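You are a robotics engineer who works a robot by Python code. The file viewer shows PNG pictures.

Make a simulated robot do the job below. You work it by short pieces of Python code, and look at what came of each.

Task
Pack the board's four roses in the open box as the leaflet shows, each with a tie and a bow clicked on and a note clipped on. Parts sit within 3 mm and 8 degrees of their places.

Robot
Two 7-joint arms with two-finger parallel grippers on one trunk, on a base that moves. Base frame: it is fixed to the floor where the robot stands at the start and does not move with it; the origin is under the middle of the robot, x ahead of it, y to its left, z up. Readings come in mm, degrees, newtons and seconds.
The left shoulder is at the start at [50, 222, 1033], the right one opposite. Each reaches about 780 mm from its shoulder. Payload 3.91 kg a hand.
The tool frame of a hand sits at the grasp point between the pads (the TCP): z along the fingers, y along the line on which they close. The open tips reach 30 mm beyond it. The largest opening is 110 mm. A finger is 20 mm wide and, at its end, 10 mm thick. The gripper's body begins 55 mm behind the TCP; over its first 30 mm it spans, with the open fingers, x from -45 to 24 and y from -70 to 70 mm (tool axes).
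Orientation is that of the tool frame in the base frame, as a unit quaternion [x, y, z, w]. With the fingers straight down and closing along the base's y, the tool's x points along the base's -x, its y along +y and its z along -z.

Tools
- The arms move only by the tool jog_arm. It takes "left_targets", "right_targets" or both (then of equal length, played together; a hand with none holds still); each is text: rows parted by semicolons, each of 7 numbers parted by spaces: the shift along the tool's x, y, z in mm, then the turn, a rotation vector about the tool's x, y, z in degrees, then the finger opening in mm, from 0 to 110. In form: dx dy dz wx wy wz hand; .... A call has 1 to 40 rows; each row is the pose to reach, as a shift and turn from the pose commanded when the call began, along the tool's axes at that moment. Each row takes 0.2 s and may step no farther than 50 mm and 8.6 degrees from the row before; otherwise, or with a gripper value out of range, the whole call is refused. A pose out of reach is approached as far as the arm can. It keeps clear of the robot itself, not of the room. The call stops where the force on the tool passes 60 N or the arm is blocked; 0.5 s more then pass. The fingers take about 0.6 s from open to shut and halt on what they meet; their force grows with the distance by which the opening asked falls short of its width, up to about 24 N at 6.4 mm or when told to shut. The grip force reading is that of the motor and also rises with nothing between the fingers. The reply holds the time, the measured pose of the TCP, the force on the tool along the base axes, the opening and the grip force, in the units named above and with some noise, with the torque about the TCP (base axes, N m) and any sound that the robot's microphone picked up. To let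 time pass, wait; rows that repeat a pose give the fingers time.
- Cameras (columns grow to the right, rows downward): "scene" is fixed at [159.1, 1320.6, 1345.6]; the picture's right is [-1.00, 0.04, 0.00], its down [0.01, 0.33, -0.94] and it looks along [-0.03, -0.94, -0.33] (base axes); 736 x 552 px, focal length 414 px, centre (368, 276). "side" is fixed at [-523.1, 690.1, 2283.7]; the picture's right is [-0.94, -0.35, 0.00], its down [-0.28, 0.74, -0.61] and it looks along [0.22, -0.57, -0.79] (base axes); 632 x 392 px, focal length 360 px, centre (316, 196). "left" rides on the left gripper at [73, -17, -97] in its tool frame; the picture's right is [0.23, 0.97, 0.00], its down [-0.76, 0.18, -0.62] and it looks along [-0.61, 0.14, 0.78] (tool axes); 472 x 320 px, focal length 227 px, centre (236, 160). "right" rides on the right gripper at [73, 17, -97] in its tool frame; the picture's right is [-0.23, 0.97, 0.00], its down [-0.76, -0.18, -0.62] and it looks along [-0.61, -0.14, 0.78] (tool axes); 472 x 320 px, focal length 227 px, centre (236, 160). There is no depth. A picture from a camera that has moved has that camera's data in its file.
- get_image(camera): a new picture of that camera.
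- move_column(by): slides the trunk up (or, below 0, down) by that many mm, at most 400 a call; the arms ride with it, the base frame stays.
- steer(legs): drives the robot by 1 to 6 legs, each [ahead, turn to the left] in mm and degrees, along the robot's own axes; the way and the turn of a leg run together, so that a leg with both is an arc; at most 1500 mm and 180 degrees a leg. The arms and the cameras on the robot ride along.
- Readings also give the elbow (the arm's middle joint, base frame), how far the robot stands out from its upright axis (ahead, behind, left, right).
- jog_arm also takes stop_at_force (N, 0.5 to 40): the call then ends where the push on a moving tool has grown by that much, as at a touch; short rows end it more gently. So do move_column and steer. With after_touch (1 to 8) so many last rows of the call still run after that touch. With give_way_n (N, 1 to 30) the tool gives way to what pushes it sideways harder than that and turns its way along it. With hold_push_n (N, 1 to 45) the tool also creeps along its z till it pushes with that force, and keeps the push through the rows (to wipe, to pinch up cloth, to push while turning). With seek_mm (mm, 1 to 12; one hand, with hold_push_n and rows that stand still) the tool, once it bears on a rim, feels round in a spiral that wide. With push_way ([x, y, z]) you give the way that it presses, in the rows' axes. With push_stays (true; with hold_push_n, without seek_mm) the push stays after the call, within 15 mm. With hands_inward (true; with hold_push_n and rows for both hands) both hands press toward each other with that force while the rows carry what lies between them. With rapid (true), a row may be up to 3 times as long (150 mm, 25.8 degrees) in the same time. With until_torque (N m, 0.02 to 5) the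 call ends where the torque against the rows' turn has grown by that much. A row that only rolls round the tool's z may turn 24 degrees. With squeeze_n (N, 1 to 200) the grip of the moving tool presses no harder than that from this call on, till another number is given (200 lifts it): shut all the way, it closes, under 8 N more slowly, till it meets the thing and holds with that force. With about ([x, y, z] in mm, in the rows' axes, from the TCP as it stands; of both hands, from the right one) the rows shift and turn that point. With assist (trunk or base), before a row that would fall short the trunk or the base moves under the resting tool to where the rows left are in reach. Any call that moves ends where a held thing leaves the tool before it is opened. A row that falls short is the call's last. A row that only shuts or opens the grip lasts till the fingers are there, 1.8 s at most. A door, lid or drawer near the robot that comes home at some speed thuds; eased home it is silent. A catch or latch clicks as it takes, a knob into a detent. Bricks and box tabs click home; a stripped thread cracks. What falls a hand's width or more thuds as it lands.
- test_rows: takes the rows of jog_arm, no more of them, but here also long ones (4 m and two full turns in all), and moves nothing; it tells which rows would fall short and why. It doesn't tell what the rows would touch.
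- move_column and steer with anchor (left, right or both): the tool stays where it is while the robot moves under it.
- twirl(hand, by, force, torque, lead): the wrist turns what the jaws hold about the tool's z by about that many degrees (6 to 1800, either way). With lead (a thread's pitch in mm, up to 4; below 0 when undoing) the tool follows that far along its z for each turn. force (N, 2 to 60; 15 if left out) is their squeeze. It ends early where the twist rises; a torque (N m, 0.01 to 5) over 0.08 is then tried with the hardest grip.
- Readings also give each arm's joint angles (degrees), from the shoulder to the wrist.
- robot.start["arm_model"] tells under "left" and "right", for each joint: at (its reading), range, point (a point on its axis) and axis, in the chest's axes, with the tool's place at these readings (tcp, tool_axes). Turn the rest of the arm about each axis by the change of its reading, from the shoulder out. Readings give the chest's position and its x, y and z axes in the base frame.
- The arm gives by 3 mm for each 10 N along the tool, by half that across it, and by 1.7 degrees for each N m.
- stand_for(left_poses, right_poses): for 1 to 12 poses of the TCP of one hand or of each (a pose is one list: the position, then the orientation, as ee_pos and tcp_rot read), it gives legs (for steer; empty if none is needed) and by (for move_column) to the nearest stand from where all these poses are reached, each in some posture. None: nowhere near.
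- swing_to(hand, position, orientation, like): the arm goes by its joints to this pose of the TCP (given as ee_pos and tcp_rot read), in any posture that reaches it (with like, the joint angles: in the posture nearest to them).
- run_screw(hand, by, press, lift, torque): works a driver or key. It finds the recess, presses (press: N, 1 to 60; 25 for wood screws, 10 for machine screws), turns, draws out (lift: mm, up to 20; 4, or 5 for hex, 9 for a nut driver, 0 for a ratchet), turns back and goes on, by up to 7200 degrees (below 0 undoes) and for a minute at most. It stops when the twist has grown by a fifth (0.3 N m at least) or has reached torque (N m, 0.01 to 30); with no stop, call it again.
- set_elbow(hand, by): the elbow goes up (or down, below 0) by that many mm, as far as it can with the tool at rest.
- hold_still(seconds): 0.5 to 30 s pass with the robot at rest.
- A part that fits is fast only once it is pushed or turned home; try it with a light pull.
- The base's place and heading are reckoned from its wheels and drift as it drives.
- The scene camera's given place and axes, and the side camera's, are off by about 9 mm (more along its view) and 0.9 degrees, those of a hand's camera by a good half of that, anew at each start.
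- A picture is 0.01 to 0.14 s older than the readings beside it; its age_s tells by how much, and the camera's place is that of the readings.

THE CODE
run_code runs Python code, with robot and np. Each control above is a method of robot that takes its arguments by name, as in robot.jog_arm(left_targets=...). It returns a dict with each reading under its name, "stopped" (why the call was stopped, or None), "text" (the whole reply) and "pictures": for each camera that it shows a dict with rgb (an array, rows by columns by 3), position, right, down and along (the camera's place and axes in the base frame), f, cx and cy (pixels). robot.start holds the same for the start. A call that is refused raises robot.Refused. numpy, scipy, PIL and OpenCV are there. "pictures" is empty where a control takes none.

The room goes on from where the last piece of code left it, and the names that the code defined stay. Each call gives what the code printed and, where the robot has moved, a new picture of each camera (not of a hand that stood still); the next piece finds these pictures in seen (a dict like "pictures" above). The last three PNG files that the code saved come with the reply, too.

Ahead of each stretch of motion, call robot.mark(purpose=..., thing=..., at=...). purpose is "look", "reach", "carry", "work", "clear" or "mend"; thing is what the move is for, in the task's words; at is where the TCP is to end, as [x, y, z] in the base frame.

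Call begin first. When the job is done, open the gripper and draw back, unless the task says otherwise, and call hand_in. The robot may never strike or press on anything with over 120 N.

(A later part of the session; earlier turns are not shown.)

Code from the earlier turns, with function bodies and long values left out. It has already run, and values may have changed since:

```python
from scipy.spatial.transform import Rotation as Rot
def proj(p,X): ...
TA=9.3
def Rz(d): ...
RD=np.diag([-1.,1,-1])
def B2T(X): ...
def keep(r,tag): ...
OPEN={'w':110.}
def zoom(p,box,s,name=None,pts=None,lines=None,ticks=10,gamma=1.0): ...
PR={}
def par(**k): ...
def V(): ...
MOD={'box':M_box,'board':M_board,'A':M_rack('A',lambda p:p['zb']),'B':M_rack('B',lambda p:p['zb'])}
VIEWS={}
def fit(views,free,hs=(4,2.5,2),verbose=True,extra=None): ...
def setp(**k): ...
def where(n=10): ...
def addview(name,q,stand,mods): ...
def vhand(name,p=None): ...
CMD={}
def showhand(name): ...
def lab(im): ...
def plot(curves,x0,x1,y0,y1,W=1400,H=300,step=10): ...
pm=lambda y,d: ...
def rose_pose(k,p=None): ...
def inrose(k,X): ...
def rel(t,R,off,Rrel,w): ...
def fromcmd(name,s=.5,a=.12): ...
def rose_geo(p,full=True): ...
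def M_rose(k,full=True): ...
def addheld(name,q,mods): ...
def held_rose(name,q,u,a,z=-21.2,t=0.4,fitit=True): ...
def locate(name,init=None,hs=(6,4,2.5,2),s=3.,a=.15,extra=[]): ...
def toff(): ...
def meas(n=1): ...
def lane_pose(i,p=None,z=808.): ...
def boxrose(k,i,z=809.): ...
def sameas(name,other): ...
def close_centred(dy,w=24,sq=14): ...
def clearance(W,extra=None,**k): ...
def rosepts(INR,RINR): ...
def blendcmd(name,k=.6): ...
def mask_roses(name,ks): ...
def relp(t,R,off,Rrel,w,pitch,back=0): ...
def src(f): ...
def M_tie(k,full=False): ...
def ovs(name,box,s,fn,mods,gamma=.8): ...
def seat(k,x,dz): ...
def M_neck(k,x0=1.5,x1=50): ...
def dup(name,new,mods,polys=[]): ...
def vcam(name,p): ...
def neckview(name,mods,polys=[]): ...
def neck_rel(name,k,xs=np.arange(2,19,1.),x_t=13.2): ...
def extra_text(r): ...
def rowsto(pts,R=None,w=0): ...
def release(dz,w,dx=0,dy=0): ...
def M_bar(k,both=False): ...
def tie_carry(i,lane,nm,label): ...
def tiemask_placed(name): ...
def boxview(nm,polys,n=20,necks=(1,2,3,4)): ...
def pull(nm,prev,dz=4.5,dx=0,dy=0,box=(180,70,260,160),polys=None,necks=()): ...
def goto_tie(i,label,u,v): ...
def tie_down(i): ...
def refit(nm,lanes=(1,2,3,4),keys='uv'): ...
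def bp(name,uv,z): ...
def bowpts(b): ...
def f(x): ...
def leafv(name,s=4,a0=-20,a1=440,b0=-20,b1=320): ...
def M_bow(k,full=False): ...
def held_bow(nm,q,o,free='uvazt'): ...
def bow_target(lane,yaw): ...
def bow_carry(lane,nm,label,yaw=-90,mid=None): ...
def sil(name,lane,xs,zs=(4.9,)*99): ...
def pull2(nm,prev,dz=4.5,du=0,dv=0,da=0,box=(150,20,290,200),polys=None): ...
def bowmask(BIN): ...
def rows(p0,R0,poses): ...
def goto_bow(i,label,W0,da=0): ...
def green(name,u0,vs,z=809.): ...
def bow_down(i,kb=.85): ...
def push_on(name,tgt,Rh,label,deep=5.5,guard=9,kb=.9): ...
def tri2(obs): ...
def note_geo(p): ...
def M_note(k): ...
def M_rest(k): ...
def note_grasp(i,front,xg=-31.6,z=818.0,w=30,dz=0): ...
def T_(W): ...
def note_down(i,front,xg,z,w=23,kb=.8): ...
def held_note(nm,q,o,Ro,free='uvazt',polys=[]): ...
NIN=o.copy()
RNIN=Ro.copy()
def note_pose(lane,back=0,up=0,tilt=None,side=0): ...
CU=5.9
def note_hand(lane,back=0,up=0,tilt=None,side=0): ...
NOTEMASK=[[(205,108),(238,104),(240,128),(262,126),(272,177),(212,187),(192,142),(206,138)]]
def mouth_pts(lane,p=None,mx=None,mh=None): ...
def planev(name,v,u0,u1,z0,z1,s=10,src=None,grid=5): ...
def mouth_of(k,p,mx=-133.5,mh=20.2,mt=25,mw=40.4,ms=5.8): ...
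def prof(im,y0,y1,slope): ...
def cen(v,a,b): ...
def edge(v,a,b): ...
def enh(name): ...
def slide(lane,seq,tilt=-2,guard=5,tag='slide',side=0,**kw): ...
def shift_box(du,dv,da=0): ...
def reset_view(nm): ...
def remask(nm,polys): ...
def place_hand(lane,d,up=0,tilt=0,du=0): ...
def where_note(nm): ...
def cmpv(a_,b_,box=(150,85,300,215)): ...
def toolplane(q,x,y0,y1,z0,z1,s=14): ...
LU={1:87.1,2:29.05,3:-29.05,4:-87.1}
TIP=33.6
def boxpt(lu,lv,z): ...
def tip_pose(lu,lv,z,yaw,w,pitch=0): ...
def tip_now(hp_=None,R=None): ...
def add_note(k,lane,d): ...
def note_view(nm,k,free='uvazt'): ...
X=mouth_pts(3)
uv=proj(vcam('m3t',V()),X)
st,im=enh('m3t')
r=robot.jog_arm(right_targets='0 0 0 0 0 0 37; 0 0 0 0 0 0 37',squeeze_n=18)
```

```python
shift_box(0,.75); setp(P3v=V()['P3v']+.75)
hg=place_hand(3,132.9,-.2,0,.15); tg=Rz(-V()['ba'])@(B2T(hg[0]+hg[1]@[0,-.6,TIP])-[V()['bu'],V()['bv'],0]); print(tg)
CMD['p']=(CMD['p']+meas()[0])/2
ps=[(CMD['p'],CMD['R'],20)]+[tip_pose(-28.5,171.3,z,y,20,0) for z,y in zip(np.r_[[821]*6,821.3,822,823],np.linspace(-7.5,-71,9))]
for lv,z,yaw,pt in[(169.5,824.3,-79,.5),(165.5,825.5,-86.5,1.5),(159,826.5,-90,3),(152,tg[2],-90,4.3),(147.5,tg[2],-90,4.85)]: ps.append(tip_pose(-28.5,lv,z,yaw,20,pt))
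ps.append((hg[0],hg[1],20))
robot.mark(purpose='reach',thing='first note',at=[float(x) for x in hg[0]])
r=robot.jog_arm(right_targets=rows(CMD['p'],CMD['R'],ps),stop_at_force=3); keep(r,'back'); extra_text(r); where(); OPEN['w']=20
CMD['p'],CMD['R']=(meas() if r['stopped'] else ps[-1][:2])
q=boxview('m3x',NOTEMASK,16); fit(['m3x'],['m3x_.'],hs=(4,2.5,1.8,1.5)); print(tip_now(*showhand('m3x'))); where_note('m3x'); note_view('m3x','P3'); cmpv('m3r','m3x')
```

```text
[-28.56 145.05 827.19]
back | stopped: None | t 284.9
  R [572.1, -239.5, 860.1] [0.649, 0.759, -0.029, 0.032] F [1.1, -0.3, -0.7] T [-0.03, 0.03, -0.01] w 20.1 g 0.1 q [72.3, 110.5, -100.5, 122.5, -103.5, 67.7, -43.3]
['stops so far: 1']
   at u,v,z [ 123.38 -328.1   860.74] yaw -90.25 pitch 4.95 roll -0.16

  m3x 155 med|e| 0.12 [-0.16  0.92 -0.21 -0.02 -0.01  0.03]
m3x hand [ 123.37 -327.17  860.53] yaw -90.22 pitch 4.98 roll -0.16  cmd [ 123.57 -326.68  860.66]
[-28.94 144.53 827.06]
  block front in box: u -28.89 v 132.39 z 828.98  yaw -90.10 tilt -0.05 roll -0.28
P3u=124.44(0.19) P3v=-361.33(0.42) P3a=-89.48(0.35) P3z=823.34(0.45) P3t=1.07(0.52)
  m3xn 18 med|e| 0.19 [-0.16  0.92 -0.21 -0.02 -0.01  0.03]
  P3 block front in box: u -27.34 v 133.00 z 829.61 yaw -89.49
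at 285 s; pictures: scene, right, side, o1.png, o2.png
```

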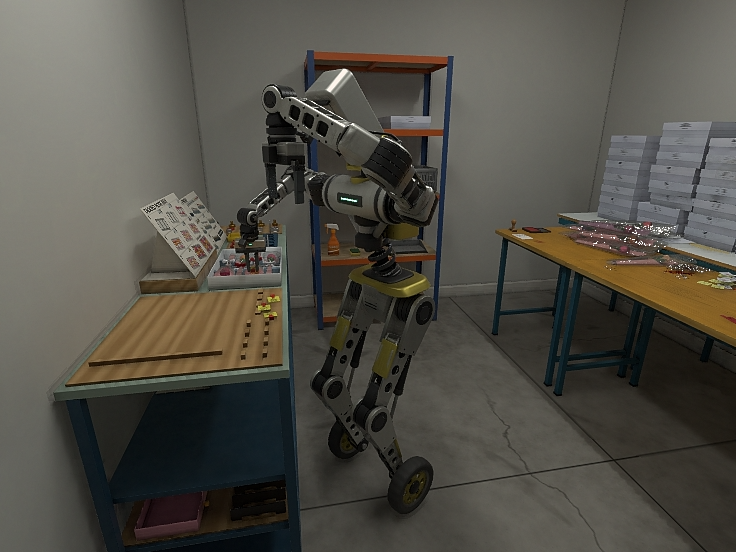

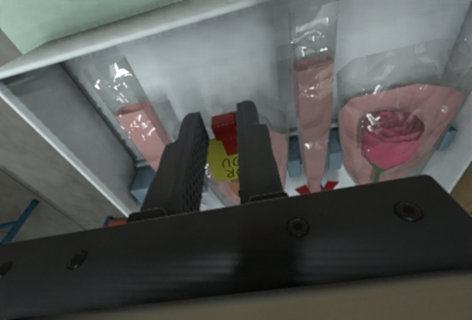

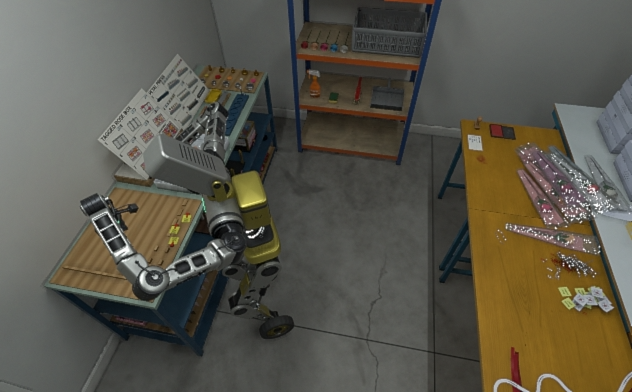

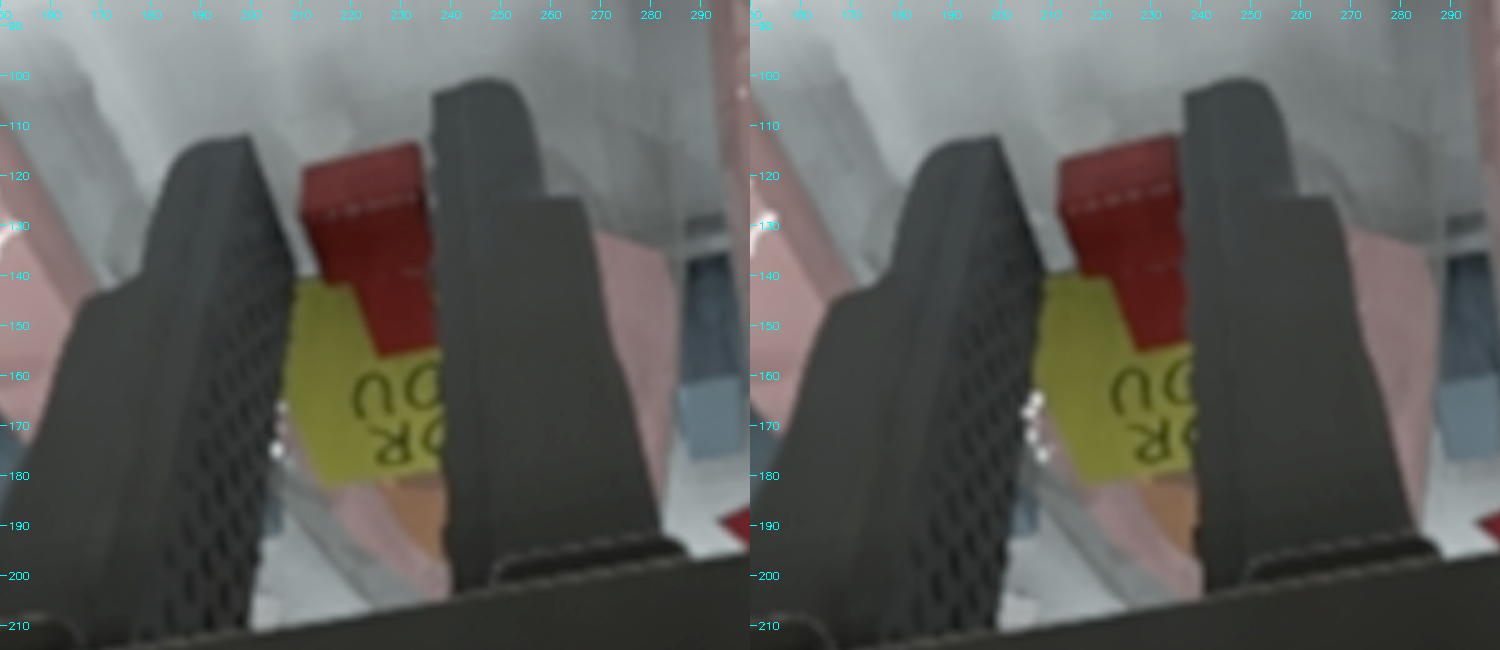

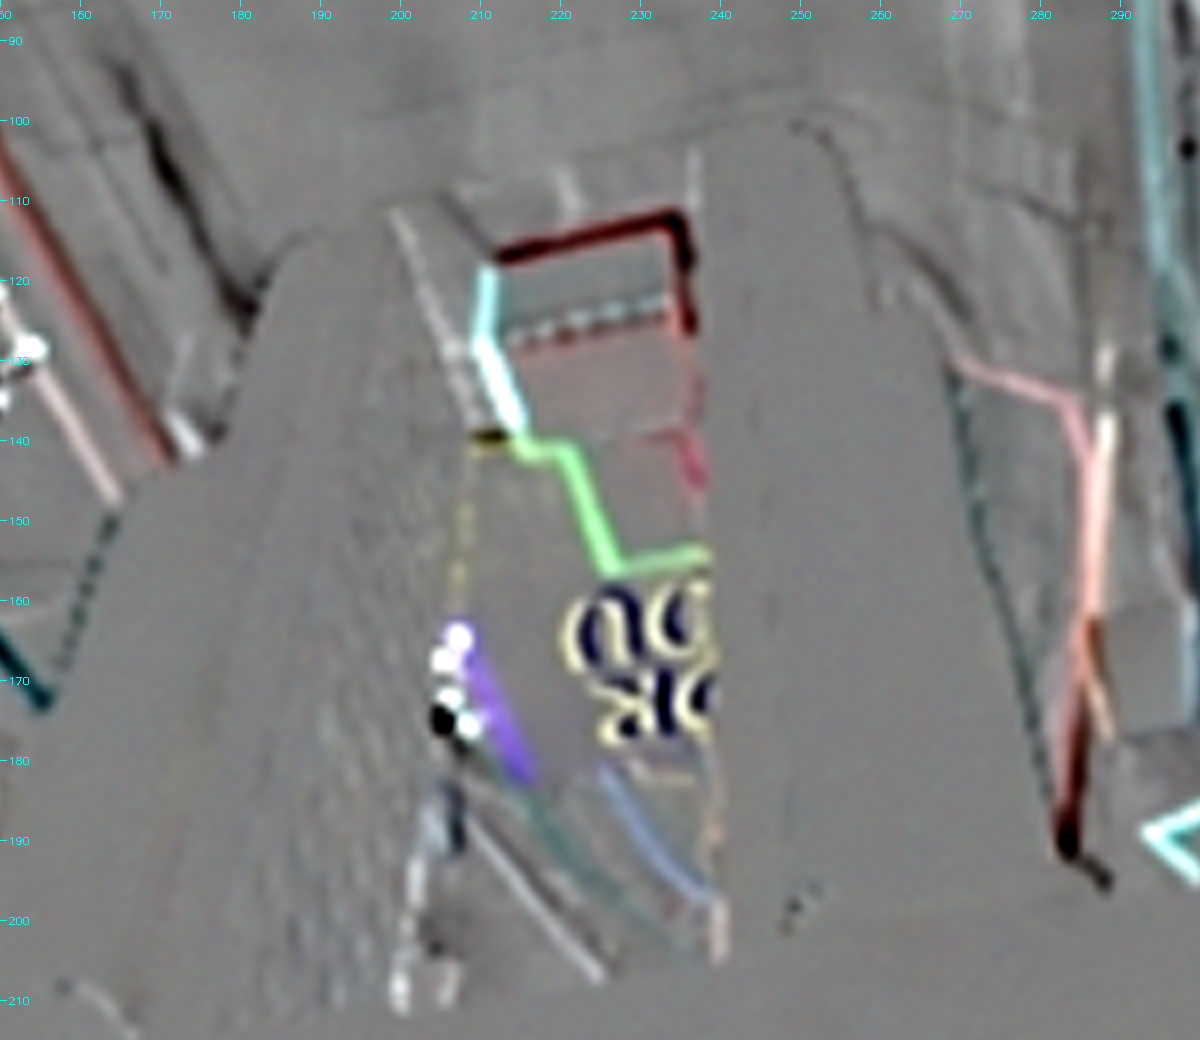

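```python
blendcmd('m3x',.8)
r=close_centred(1.1,w=20,sq=20)
q=boxview('m3y',NOTEMASK,12); fit(['m3y'],['m3y_.'],hs=(4,2.5,1.8,1.5)); where_note('m3y')
robot.mark(purpose='work',thing='first note',at=[float(x) for x in CMD['p']+CMD['R']@[3.5,0,0]])
d=Rz(TA)@np.array([0,1.,0]); ps=[(CMD['p']+d*k,CMD['R'],0) for k in(1.5,3.5)]
r=robot.jog_arm(right_targets=rows(CMD['p'],CMD['R'],ps)); CMD['p']=ps[-1][0]; keep(r,'pull'); extra_text(r); where()
q=boxview('m3z',NOTEMASK,16); fit(['m3z'],['m3z_.'],hs=(4,2.5,1.8,1.5)); where_note('m3z'); cmpv('m3y','m3z')
```

```text
grip | stopped: None | t 285.9
  R [574.6, -239.0, 859.9] [0.649, 0.759, -0.029, 0.032] F [0.4, -0.2, -0.2] T [0.0, -0.01, 0.01] w 15.1 g 19.8 q [72.4, 110.3, -100.4, 122.3, -103.4, 67.7, -43.4]

  m3y 162 med|e| 0.12 [-1.46 -0.44 -0.37 -0.01 -0.04 -0.03]
  block front in box: u -28.07 v 132.28 z 828.67  yaw -90.06 tilt -0.03 roll -0.21
pull | stopped: None | t 286.6
  R [573.9, -236.1, 860.6] [0.649, 0.759, -0.029, 0.032] F [0.1, 0.1, 0.0] T [-0.01, 0.0, 0.02] w 15.1 g 19.7 q [72.3, 109.8, -100.2, 122.4, -103.5, 68.0, -42.7]
['stops so far: 1']
   at u,v,z [ 125.17 -324.33  860.39] yaw -90.18 pitch 5.02 roll -0.14

  m3z 173 med|e| 0.18 [-0.2   0.46  0.01  0.   -0.03 -0.04]
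  block front in box: u -27.18 v 135.69 z 828.87  yaw -90.09 tilt -0.09 roll -0.23
at 287 s; pictures: scene, right, side, o1.png, o2.png
```

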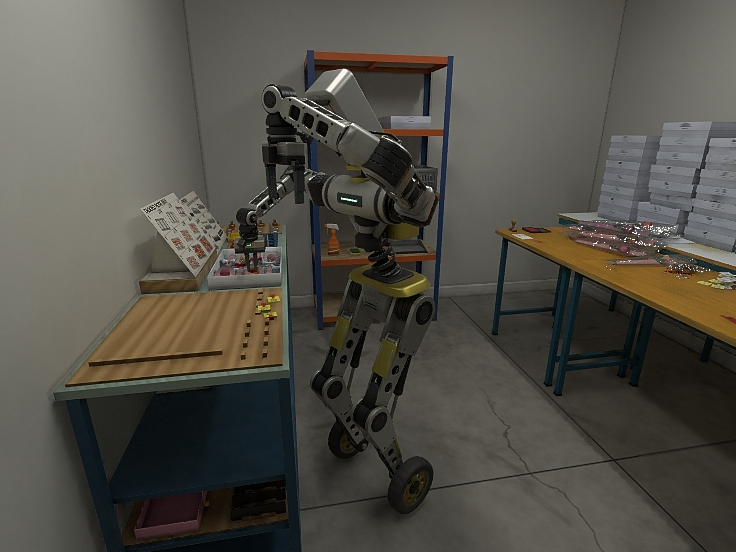

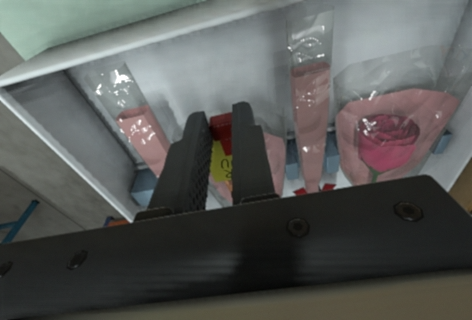

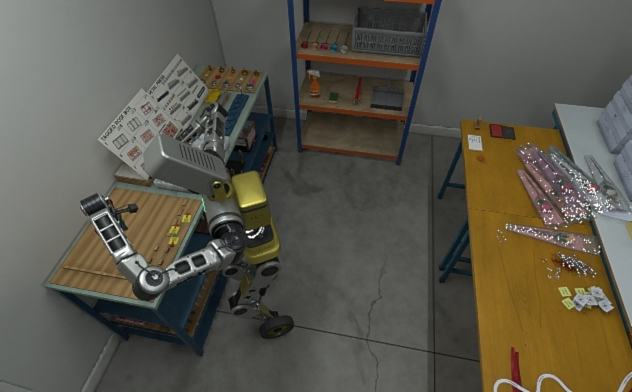

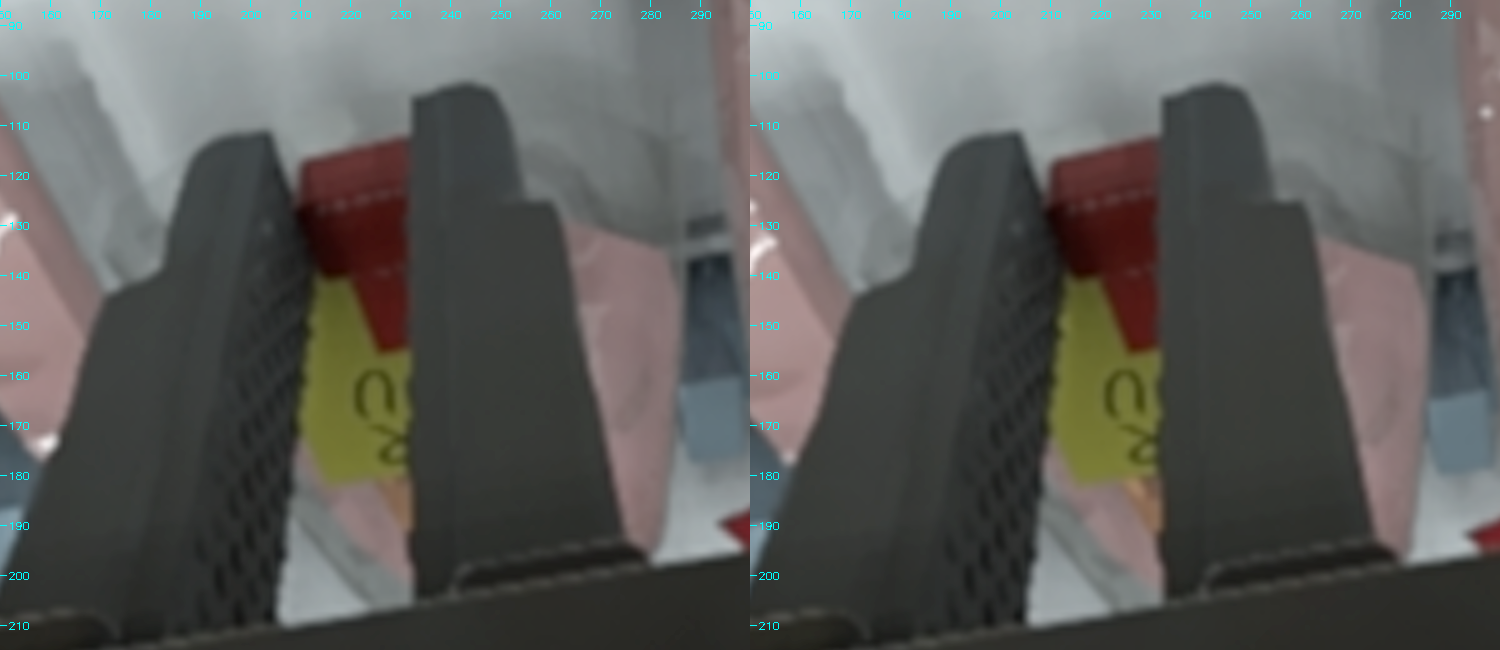

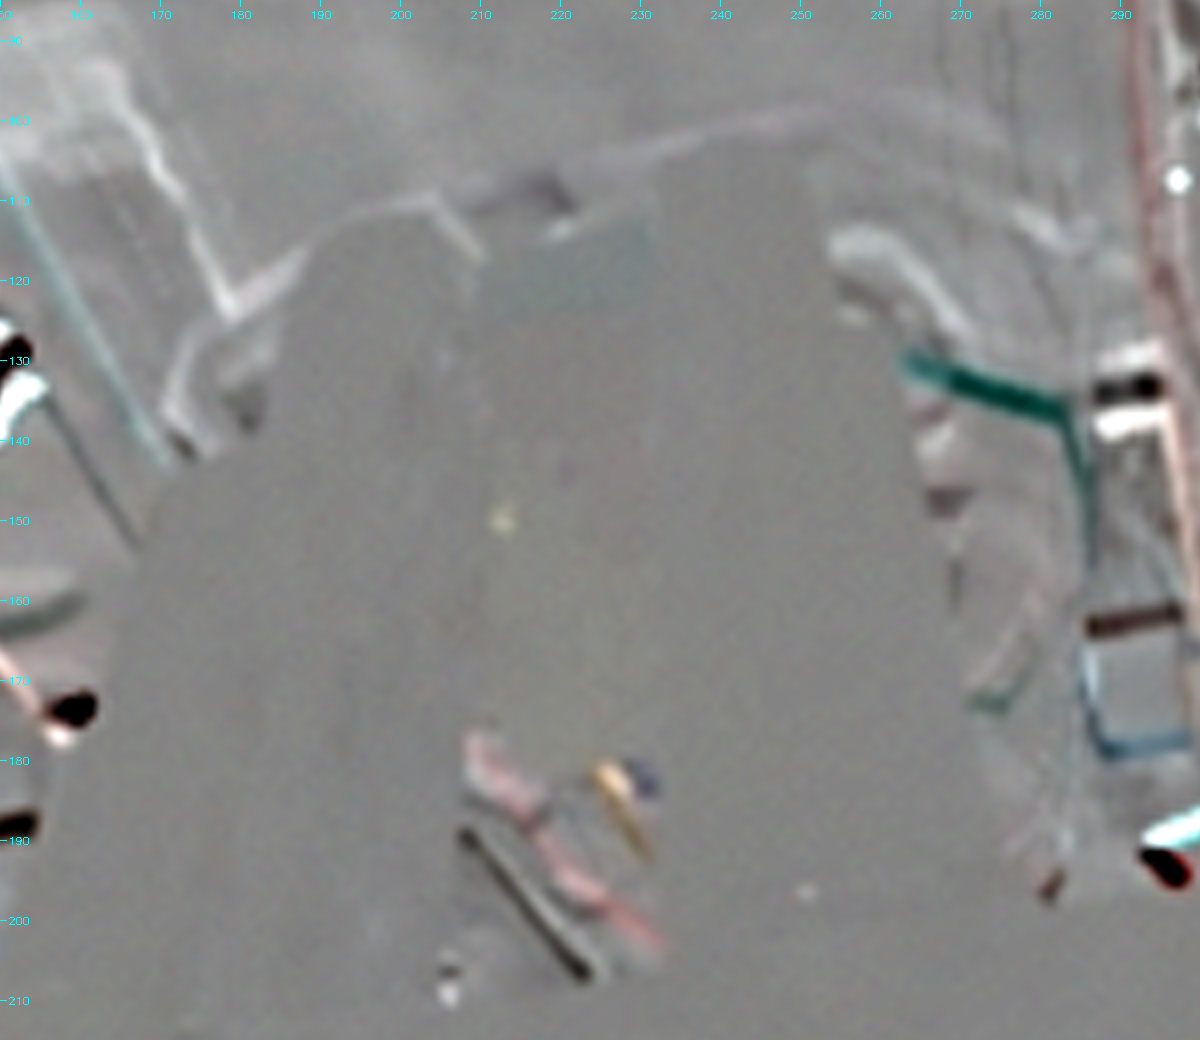

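```python
print(NIN, Rot.from_matrix(RD@RNIN).as_euler('ZYX',degrees=True))
o,Ro=held_note('n0d',VIEWS['m3z']['q'],NIN,RNIN,free='uva'); print(o,Rot.from_matrix(RD@Ro).as_euler('ZYX',degrees=True))
o2,Ro2=held_note('n0e',VIEWS['m3u']['q'],NIN,RNIN,free='uva'); print(o2,Rot.from_matrix(RD@Ro2).as_euler('ZYX',degrees=True))
print(sil('m3z',2,[100,120,140,160]).round(1)); print(sil('m3z',4,[120,140,160]).round(1)); print(V()['bu'],V()['bv'],V()['ba'])
```

```text
[-31.53  -0.46  40.32] [ 0.15  4.93 -0.11]
Mu=31.21(0.12) Mv=-0.44(0.23) Ma=-0.55(0.86)
  n0d 11 med|e| 0.12 [0. 0. 0. 0. 0. 0.]
[-31.21  -0.44  40.32] [-0.55  4.93  0.  ]
Mu=31.52(0.13) Mv=-0.61(0.22) Ma=-0.82(0.89)
  n0e 11 med|e| 0.17 [0. 0. 0. 0. 0. 0.]
[-31.52  -0.61  40.32] [-0.82  4.93  0.  ]
[[100.  172.  192.8 182.4  20.9]
 [120.  171.1 193.3 182.2  22.2]
 [140.  170.2 193.7 181.9  23.6]
 [160.  170.  193.3 181.6  23.3]]
[[120.   50.2  66.9  58.6  16.7]
 [140.   50.2  76.5  63.3  26.3]
 [160.   50.3  77.   63.7  26.7]]
151.64126494931548 -474.60353505994493 0.01718051814010263
at 287 s; pictures: none, as the robot has not moved
```

```python
NIN=np.array([-31.22,-0.46,40.32]); blendcmd('m3z',.8)
seq=[(134,0,.5),(132.6,0,.7),(132.5,2.3,3),(132.6,4.5,5.5),(135,4.5,5.5),(138.5,4.5,5.5),(142,4.5,5.5),(144.5,4.5,5.5),(145.6,4.5,5.5)]
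ps=[place_hand(3,d,u,t,0) for d,u,t in seq]
robot.mark(purpose='mend',thing='rose in lane 3 with its note',at=[float(x) for x in ps[-1][0]])
r=robot.jog_arm(right_targets=rows(CMD['p'],CMD['R'],ps),stop_at_force=5,squeeze_n=12); keep(r,'draw'); extra_text(r); where()
CMD['p'],CMD['R']=(meas() if r['stopped'] else ps[-1][:2])
q=boxview('m3a',NOTEMASK,20); fit(['m3a'],['m3a_.'],hs=(4,2.5,1.8,1.5)); where_note('m3a'); cmpv('m3y','m3a')
```

```text
draw | stopped: None | t 288.7
  R [570.8, -229.5, 866.8] [0.649, 0.761, 0.005, 0.0] F [0.0, -0.7, 0.7] T [-0.08, -0.05, -0.06] w 15.4 g 12.1 q [74.1, 112.6, -100.5, 122.9, -98.9, 65.0, -47.1]
['stops so far: 1']
   at u,v,z [ 123.19 -317.35  866.42] yaw -90.08 pitch -0.44 roll 0.42

  m3a 203 med|e| 0.20 [-0.28  0.48 -0.05  0.04  0.02  0.02]
  block front in box: u -28.90 v 146.10 z 833.54  yaw -89.89 tilt 5.41 roll 0.30
at 289 s; pictures: scene, right, side, o1.png, o2.png
```

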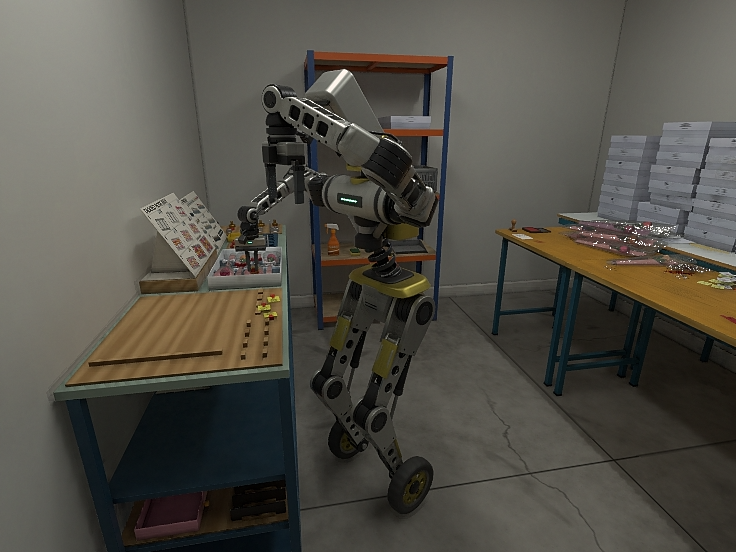

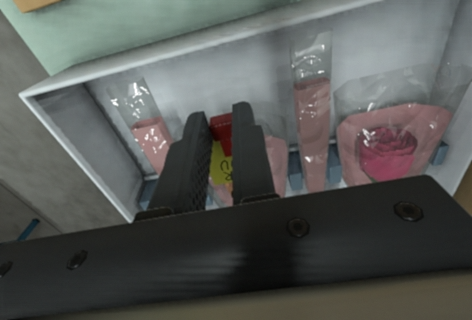

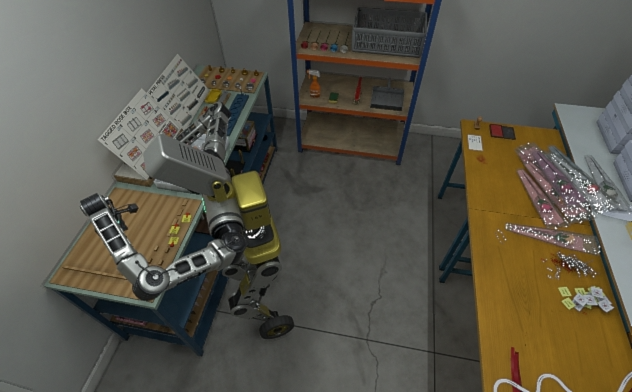

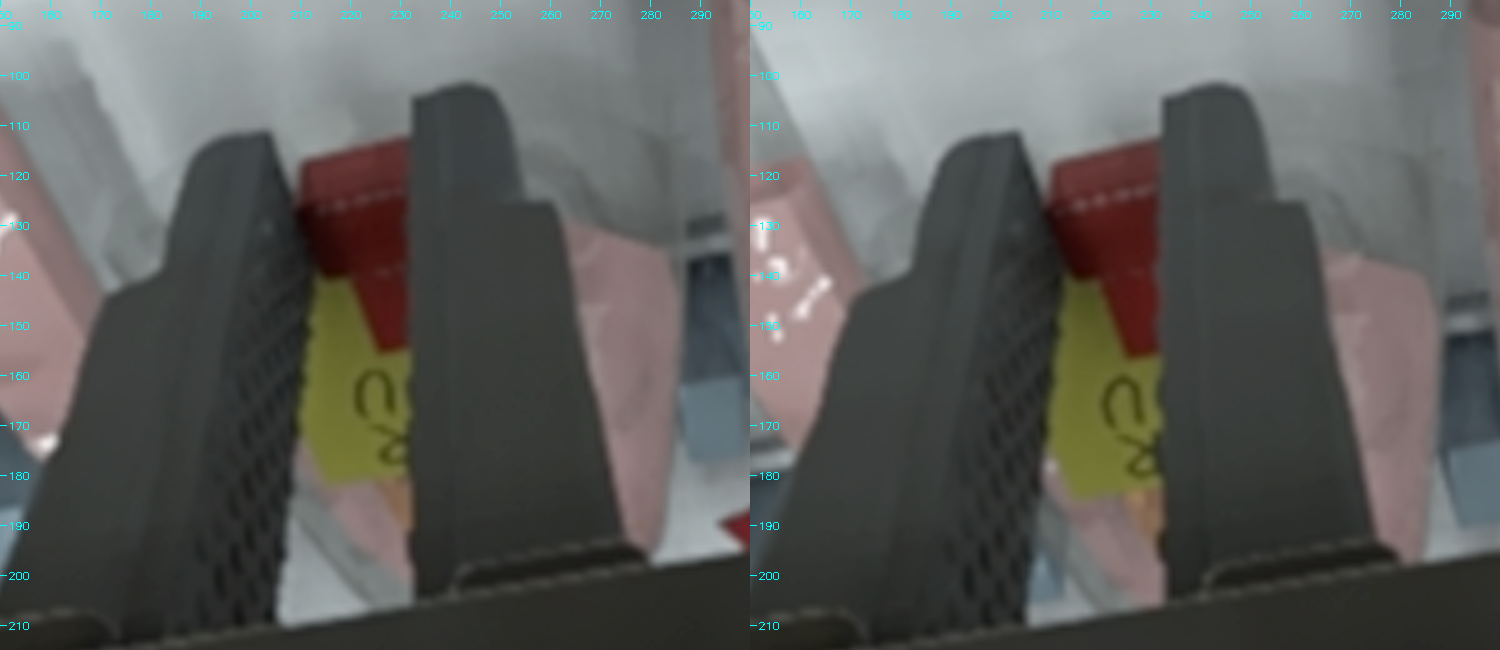

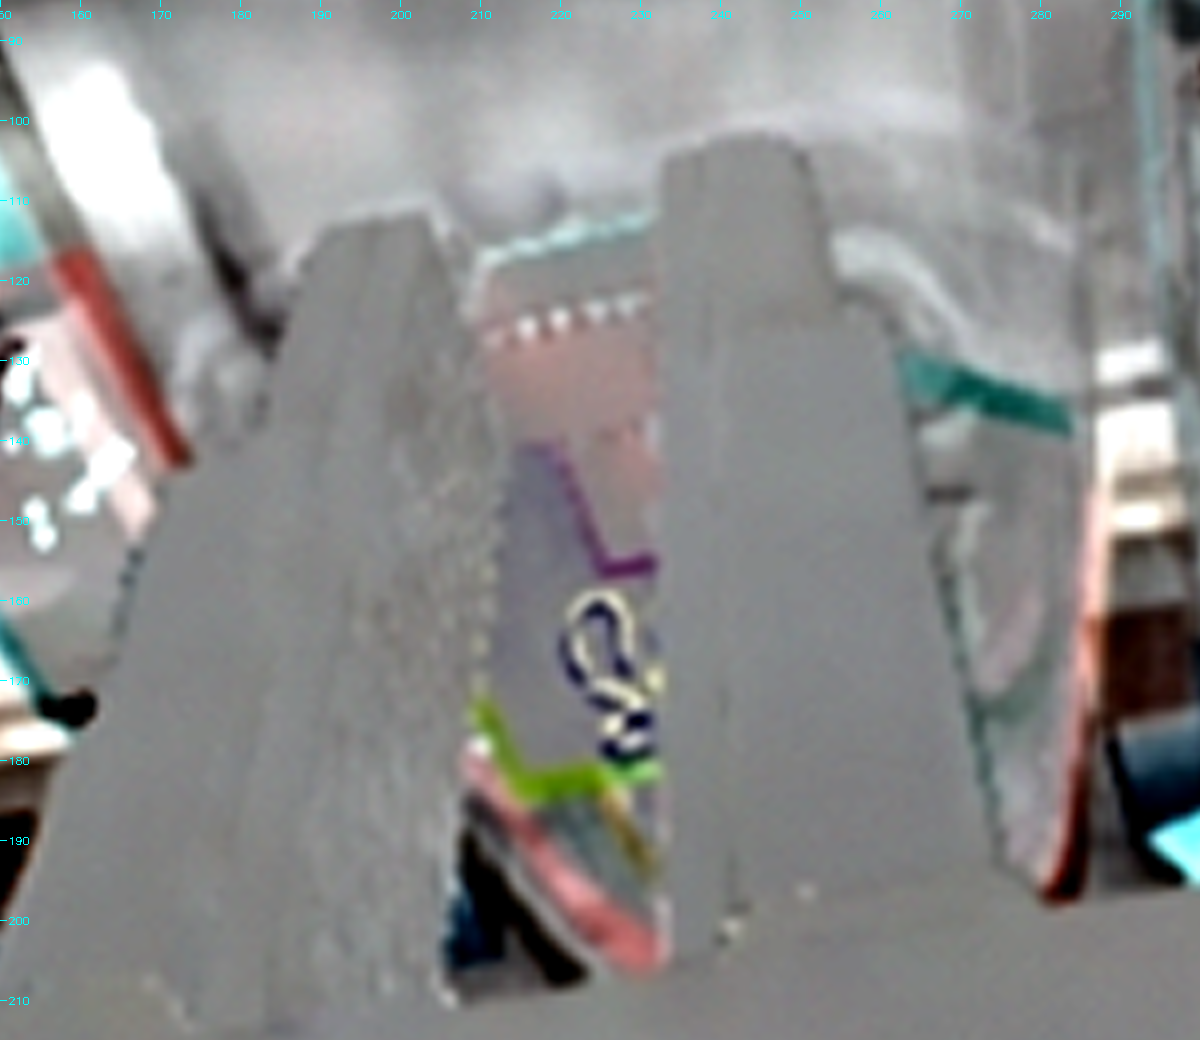

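```python
def inbox(X):
    p=V(); return (np.atleast_2d(X)-[p['bu'],p['bv'],0])@Rz(p['ba'])
def paper_edge(nm,cols=np.arange(268,281)):
    """rows of the pink paper's front edge, right of the fingers"""
    G=VIEWS[nm]['G']; red=G[...,0]-(G[...,1]+G[...,2])/2; out=[]
    for c_ in cols:
        v=red[120:165,c_]; lo=np.median(v[:5]); hi=np.median(v[-12:]); i=np.argmax(v>(lo+hi)/2); out.append([c_+.5,120+i-1+((lo+hi)/2-v[i-1])/(v[i]-v[i-1])+.5])
    return np.array(out)
for nm in('m3y','m3z','m3a'):
    e=paper_edge(nm); a,b=np.polyfit(e[:,0],e[:,1],1); cx={'m3y':282.6,'m3z':282.2,'m3a':284.0}[nm]; uv=(cx,a*cx+b); print(nm,np.round(uv,1),[inbox(bp(nm,uv,z))[0].round(1) for z in(803.5,805.5,807)])
o,Ro=held_note('n0f',VIEWS['m3a']['q'],NIN,RNIN,free='uvat'); print(o,Rot.from_matrix(RD@Ro).as_euler('ZYX',degrees=True))
NIN0,RNIN0=NIN.copy(),RNIN.copy()
st,im=enh('m3a'); zoom(st,(150,85,300,215),8,'o1.png')
```

```text
m3y [282.6 134.7] [array([  9.2, 104.1, 803.5]), array([  9. , 105.7, 805.5]), array([  8.8, 106.9, 807. ])]
m3z [282.2 138.2] [array([  9.5, 103.9, 803.5]), array([  9.3, 105.6, 805.5]), array([  9.1, 106.8, 807. ])]
m3a [284.  139.7] [array([  9.5, 113.5, 803.5]), array([  9.3, 114.9, 805.5]), array([  9.1, 115.9, 807. ])]
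Mu=32.14(0.23) Mv=-0.47(0.26) Ma=1.43(1.03) Mt=2.66(0.55)
  n0f 11 med|e| 0.05 [0. 0. 0. 0. 0. 0.]
[-32.14  -0.47  40.32] [1.43 2.66 0.  ]
at 289 s; pictures: o1.png
```

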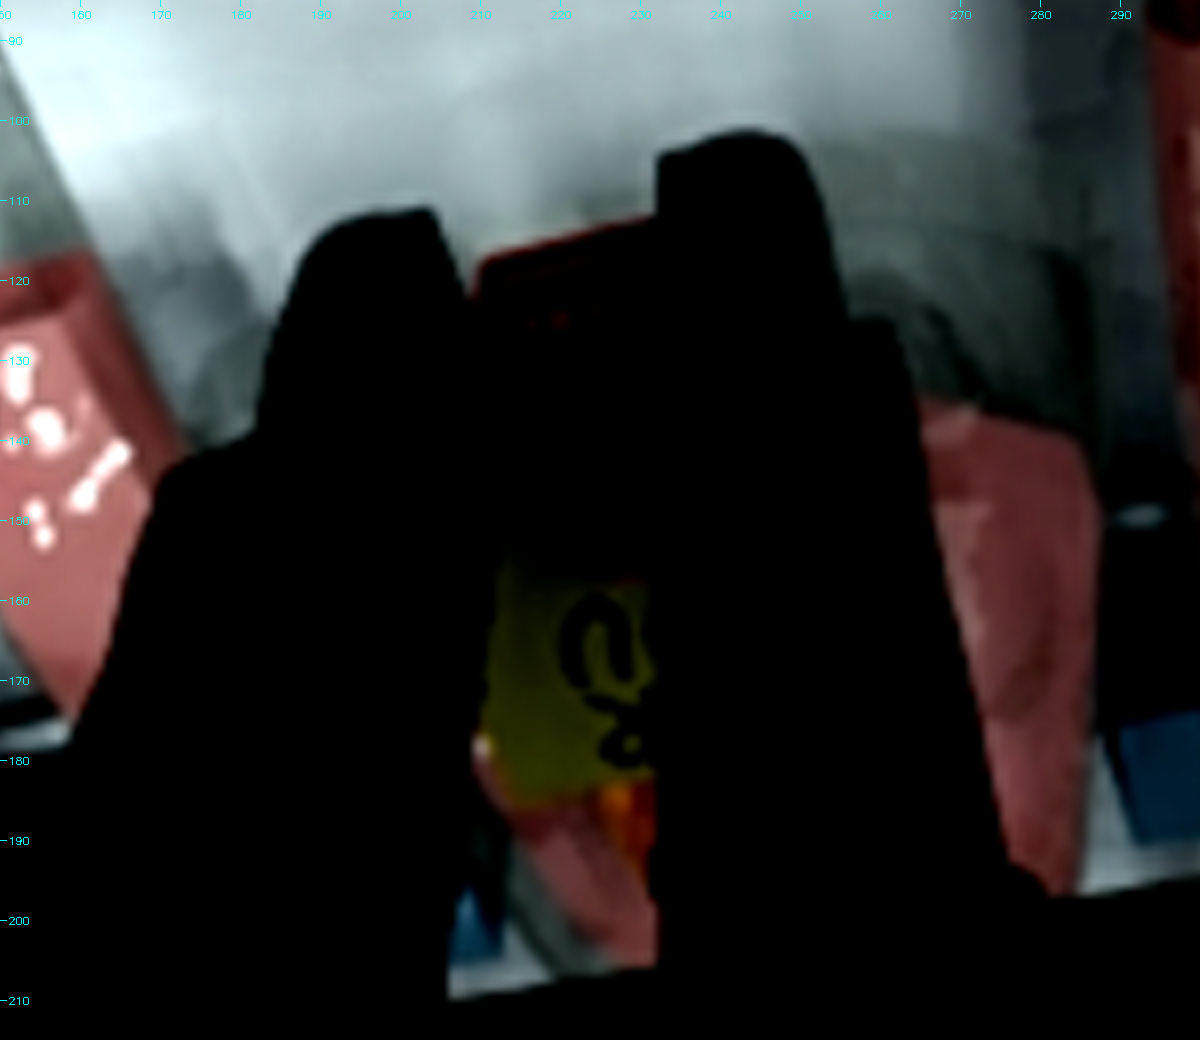

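```python
blendcmd('m3a',.7)
ps=[place_hand(3,d,u,t,0) for d,u,t in[(147.3,4.4,5.5),(147.2,2.4,4),(146.7,.2,2.4)]]
r=robot.jog_arm(right_targets=rows(CMD['p'],CMD['R'],ps),stop_at_force=5); keep(r,'lower'); extra_text(r); where()
CMD['p'],CMD['R']=(meas() if r['stopped'] else ps[-1][:2])
q=boxview('m3b',NOTEMASK,20); fit(['m3b'],['m3b_.'],hs=(4,2.5,1.8,1.5)); where_note('m3b'); cmpv('m3y','m3b')
e=paper_edge('m3b'); a,b=np.polyfit(e[:,0],e[:,1],1); uv=(283.3,a*283.3+b); print(uv,inbox(bp('m3b',uv,803.5)))
note_view('m3b','P3') if False else None
```

```text
lower | stopped: None | t 289.8
  R [570.1, -226.1, 862.8] [0.649, 0.76, -0.012, 0.016] F [0.6, -0.4, -1.0] T [0.0, 0.01, -0.02] w 15.4 g 12.4 q [73.1, 110.3, -100.3, 123.3, -101.9, 66.7, -43.2]
['stops so far: 1']
   at u,v,z [ 123.77 -314.23  862.15] yaw -90.11 pitch 2.38 roll 0.10

  m3b 210 med|e| 0.15 [ 0.18  0.64 -0.15  0.05 -0.   -0.03]
  block front in box: u -28.02 v 147.70 z 829.78  yaw -89.99 tilt 2.60 roll -0.01
(283.3, np.float64(137.91336340183736)) [[  9.59 117.26 803.5 ]]
at 290 s; pictures: scene, right, side, o1.png, o2.png
```

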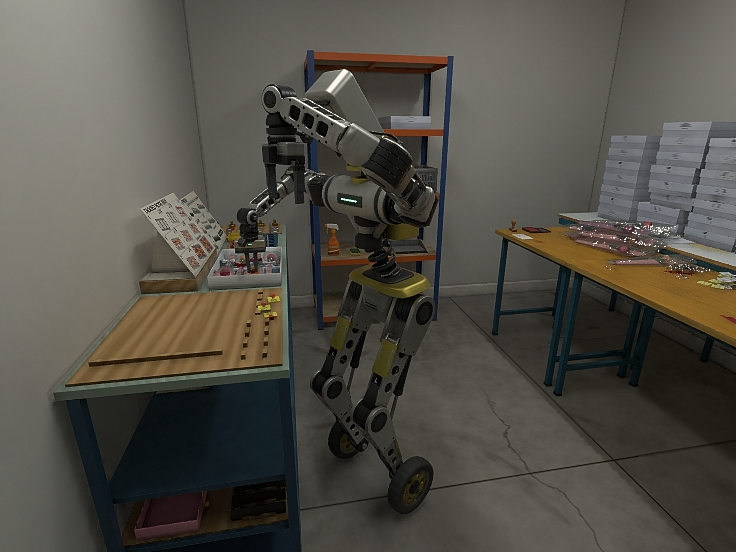

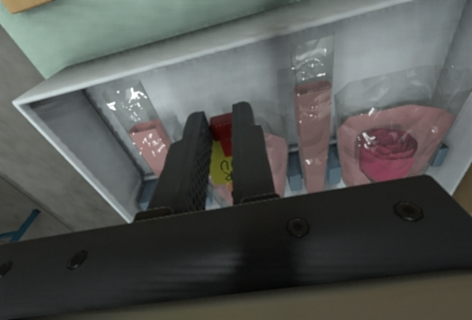

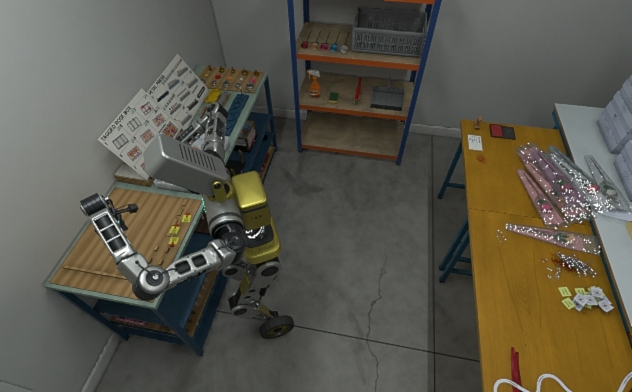

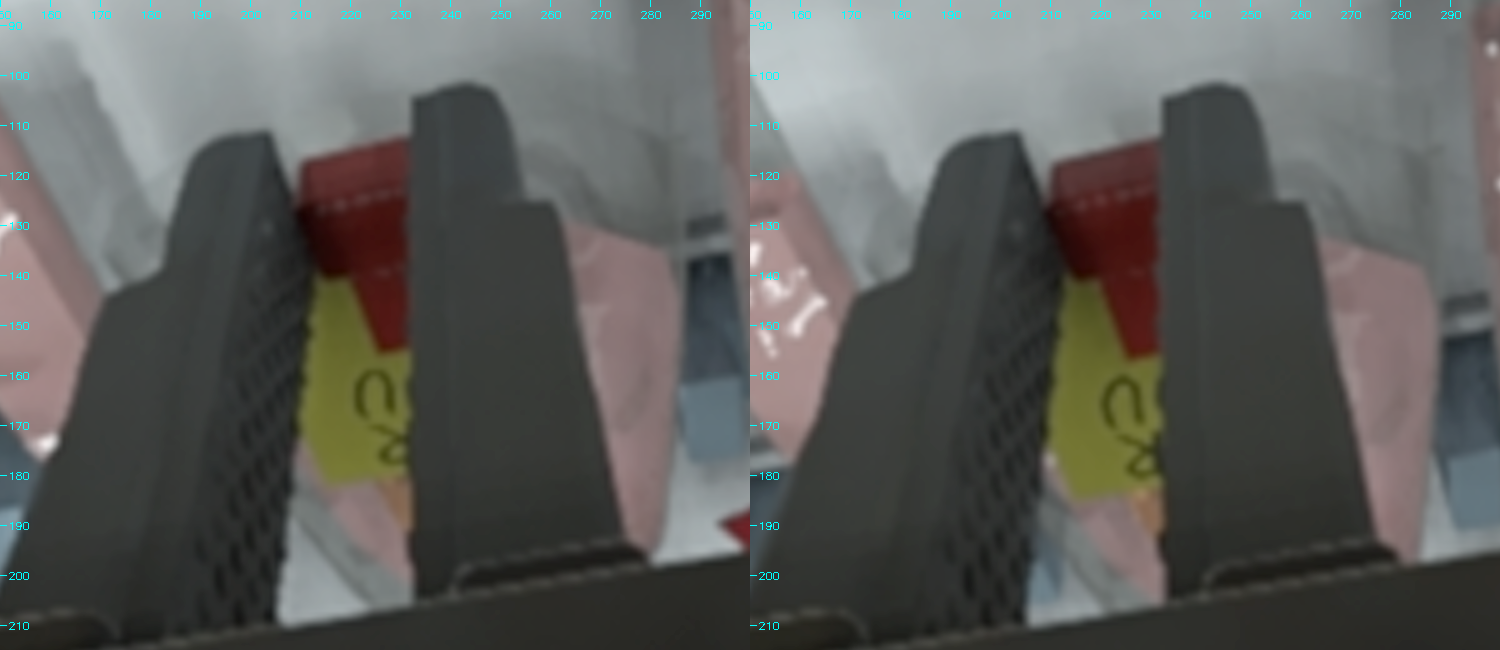

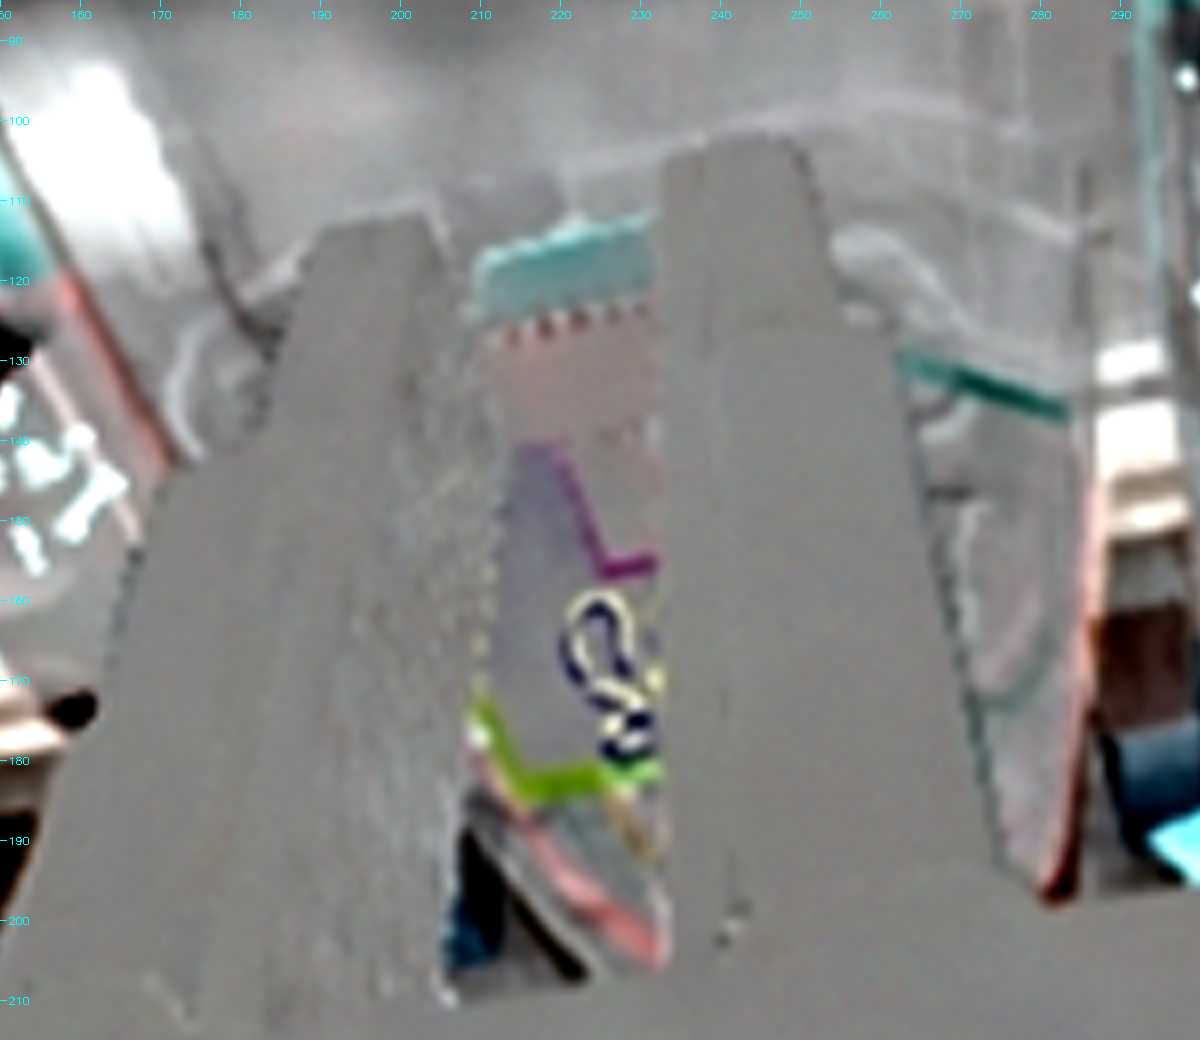

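```python
blendcmd('m3b',.8)
h=place_hand(3,146.1,-.2,2.4,0)
robot.mark(purpose='carry',thing='first note',at=[float(x) for x in h[0]])
r=robot.jog_arm(right_targets=rows(CMD['p'],CMD['R'],[h,h,(h[0],h[1],21)])); CMD['p'],CMD['R']=h[:2]; OPEN['w']=21; keep(r,'home'); extra_text(r)
q=boxview('m3c',NOTEMASK,20); fit(['m3c'],['m3c_.'],hs=(4,2.5,1.8,1.5)); where_note('m3c'); cmpv('m3r','m3c')
add_note('P3',3,145.8); note_view('m3c','P3','uva')
e=paper_edge('m3c',np.arange(273,282)); a,b=np.polyfit(e[:,0],e[:,1],1); uv=(283.3,a*283.3+b); print(uv,inbox(bp('m3c',uv,803.5)))
G_,yaw,X=note_grasp(3,False,xg=-25.3,z=826,w=28,dz=26); print(B2T(G_[0]),yaw)
print(vcam('n0h',V())['position'], vhand('n0h')[0], VIEWS['n0h']['mods'])
```

```text
home | stopped: None | t 291.0
  R [570.6, -227.8, 862.0] [0.649, 0.76, -0.012, 0.016] F [0.3, 0.0, 0.0] T [-0.02, 0.0, -0.02] w 21.1 g 0.0 q [73.0, 110.6, -100.3, 123.2, -101.8, 66.4, -43.6]
['right_mean force: [-0.31, -0.24, -0.03]', 'stops so far: 1']

  m3c 201 med|e| 0.15 [ 0.22  0.19  0.07  0.02  0.02 -0.01]
  block front in box: u -28.34 v 145.86 z 829.57  yaw -89.94 tilt 2.68 roll 0.01
P3u=123.95(0.14) P3v=-348.41(0.10) P3a=-89.97(0.37)
  m3cn 20 med|e| 0.20 [ 0.22  0.19  0.07  0.02  0.02 -0.01]
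  P3 block front in box: u -27.66 v 146.05 z 829.30 yaw -89.98
(283.3, np.float64(137.25064684408403)) [[  9.34 116.31 803.5 ]]
[ 42.62  45.14 852.  ] -80.67592387957298
[ 135.26 -221.77  933.85] [  76.37 -190.55  845.26] ['board', 'n0', 'n1', 'n2', 'n3', 'K3r', 'K4r', 'Kr', 'box']
at 291 s; pictures: scene, right, side, o1.png, o2.png
```

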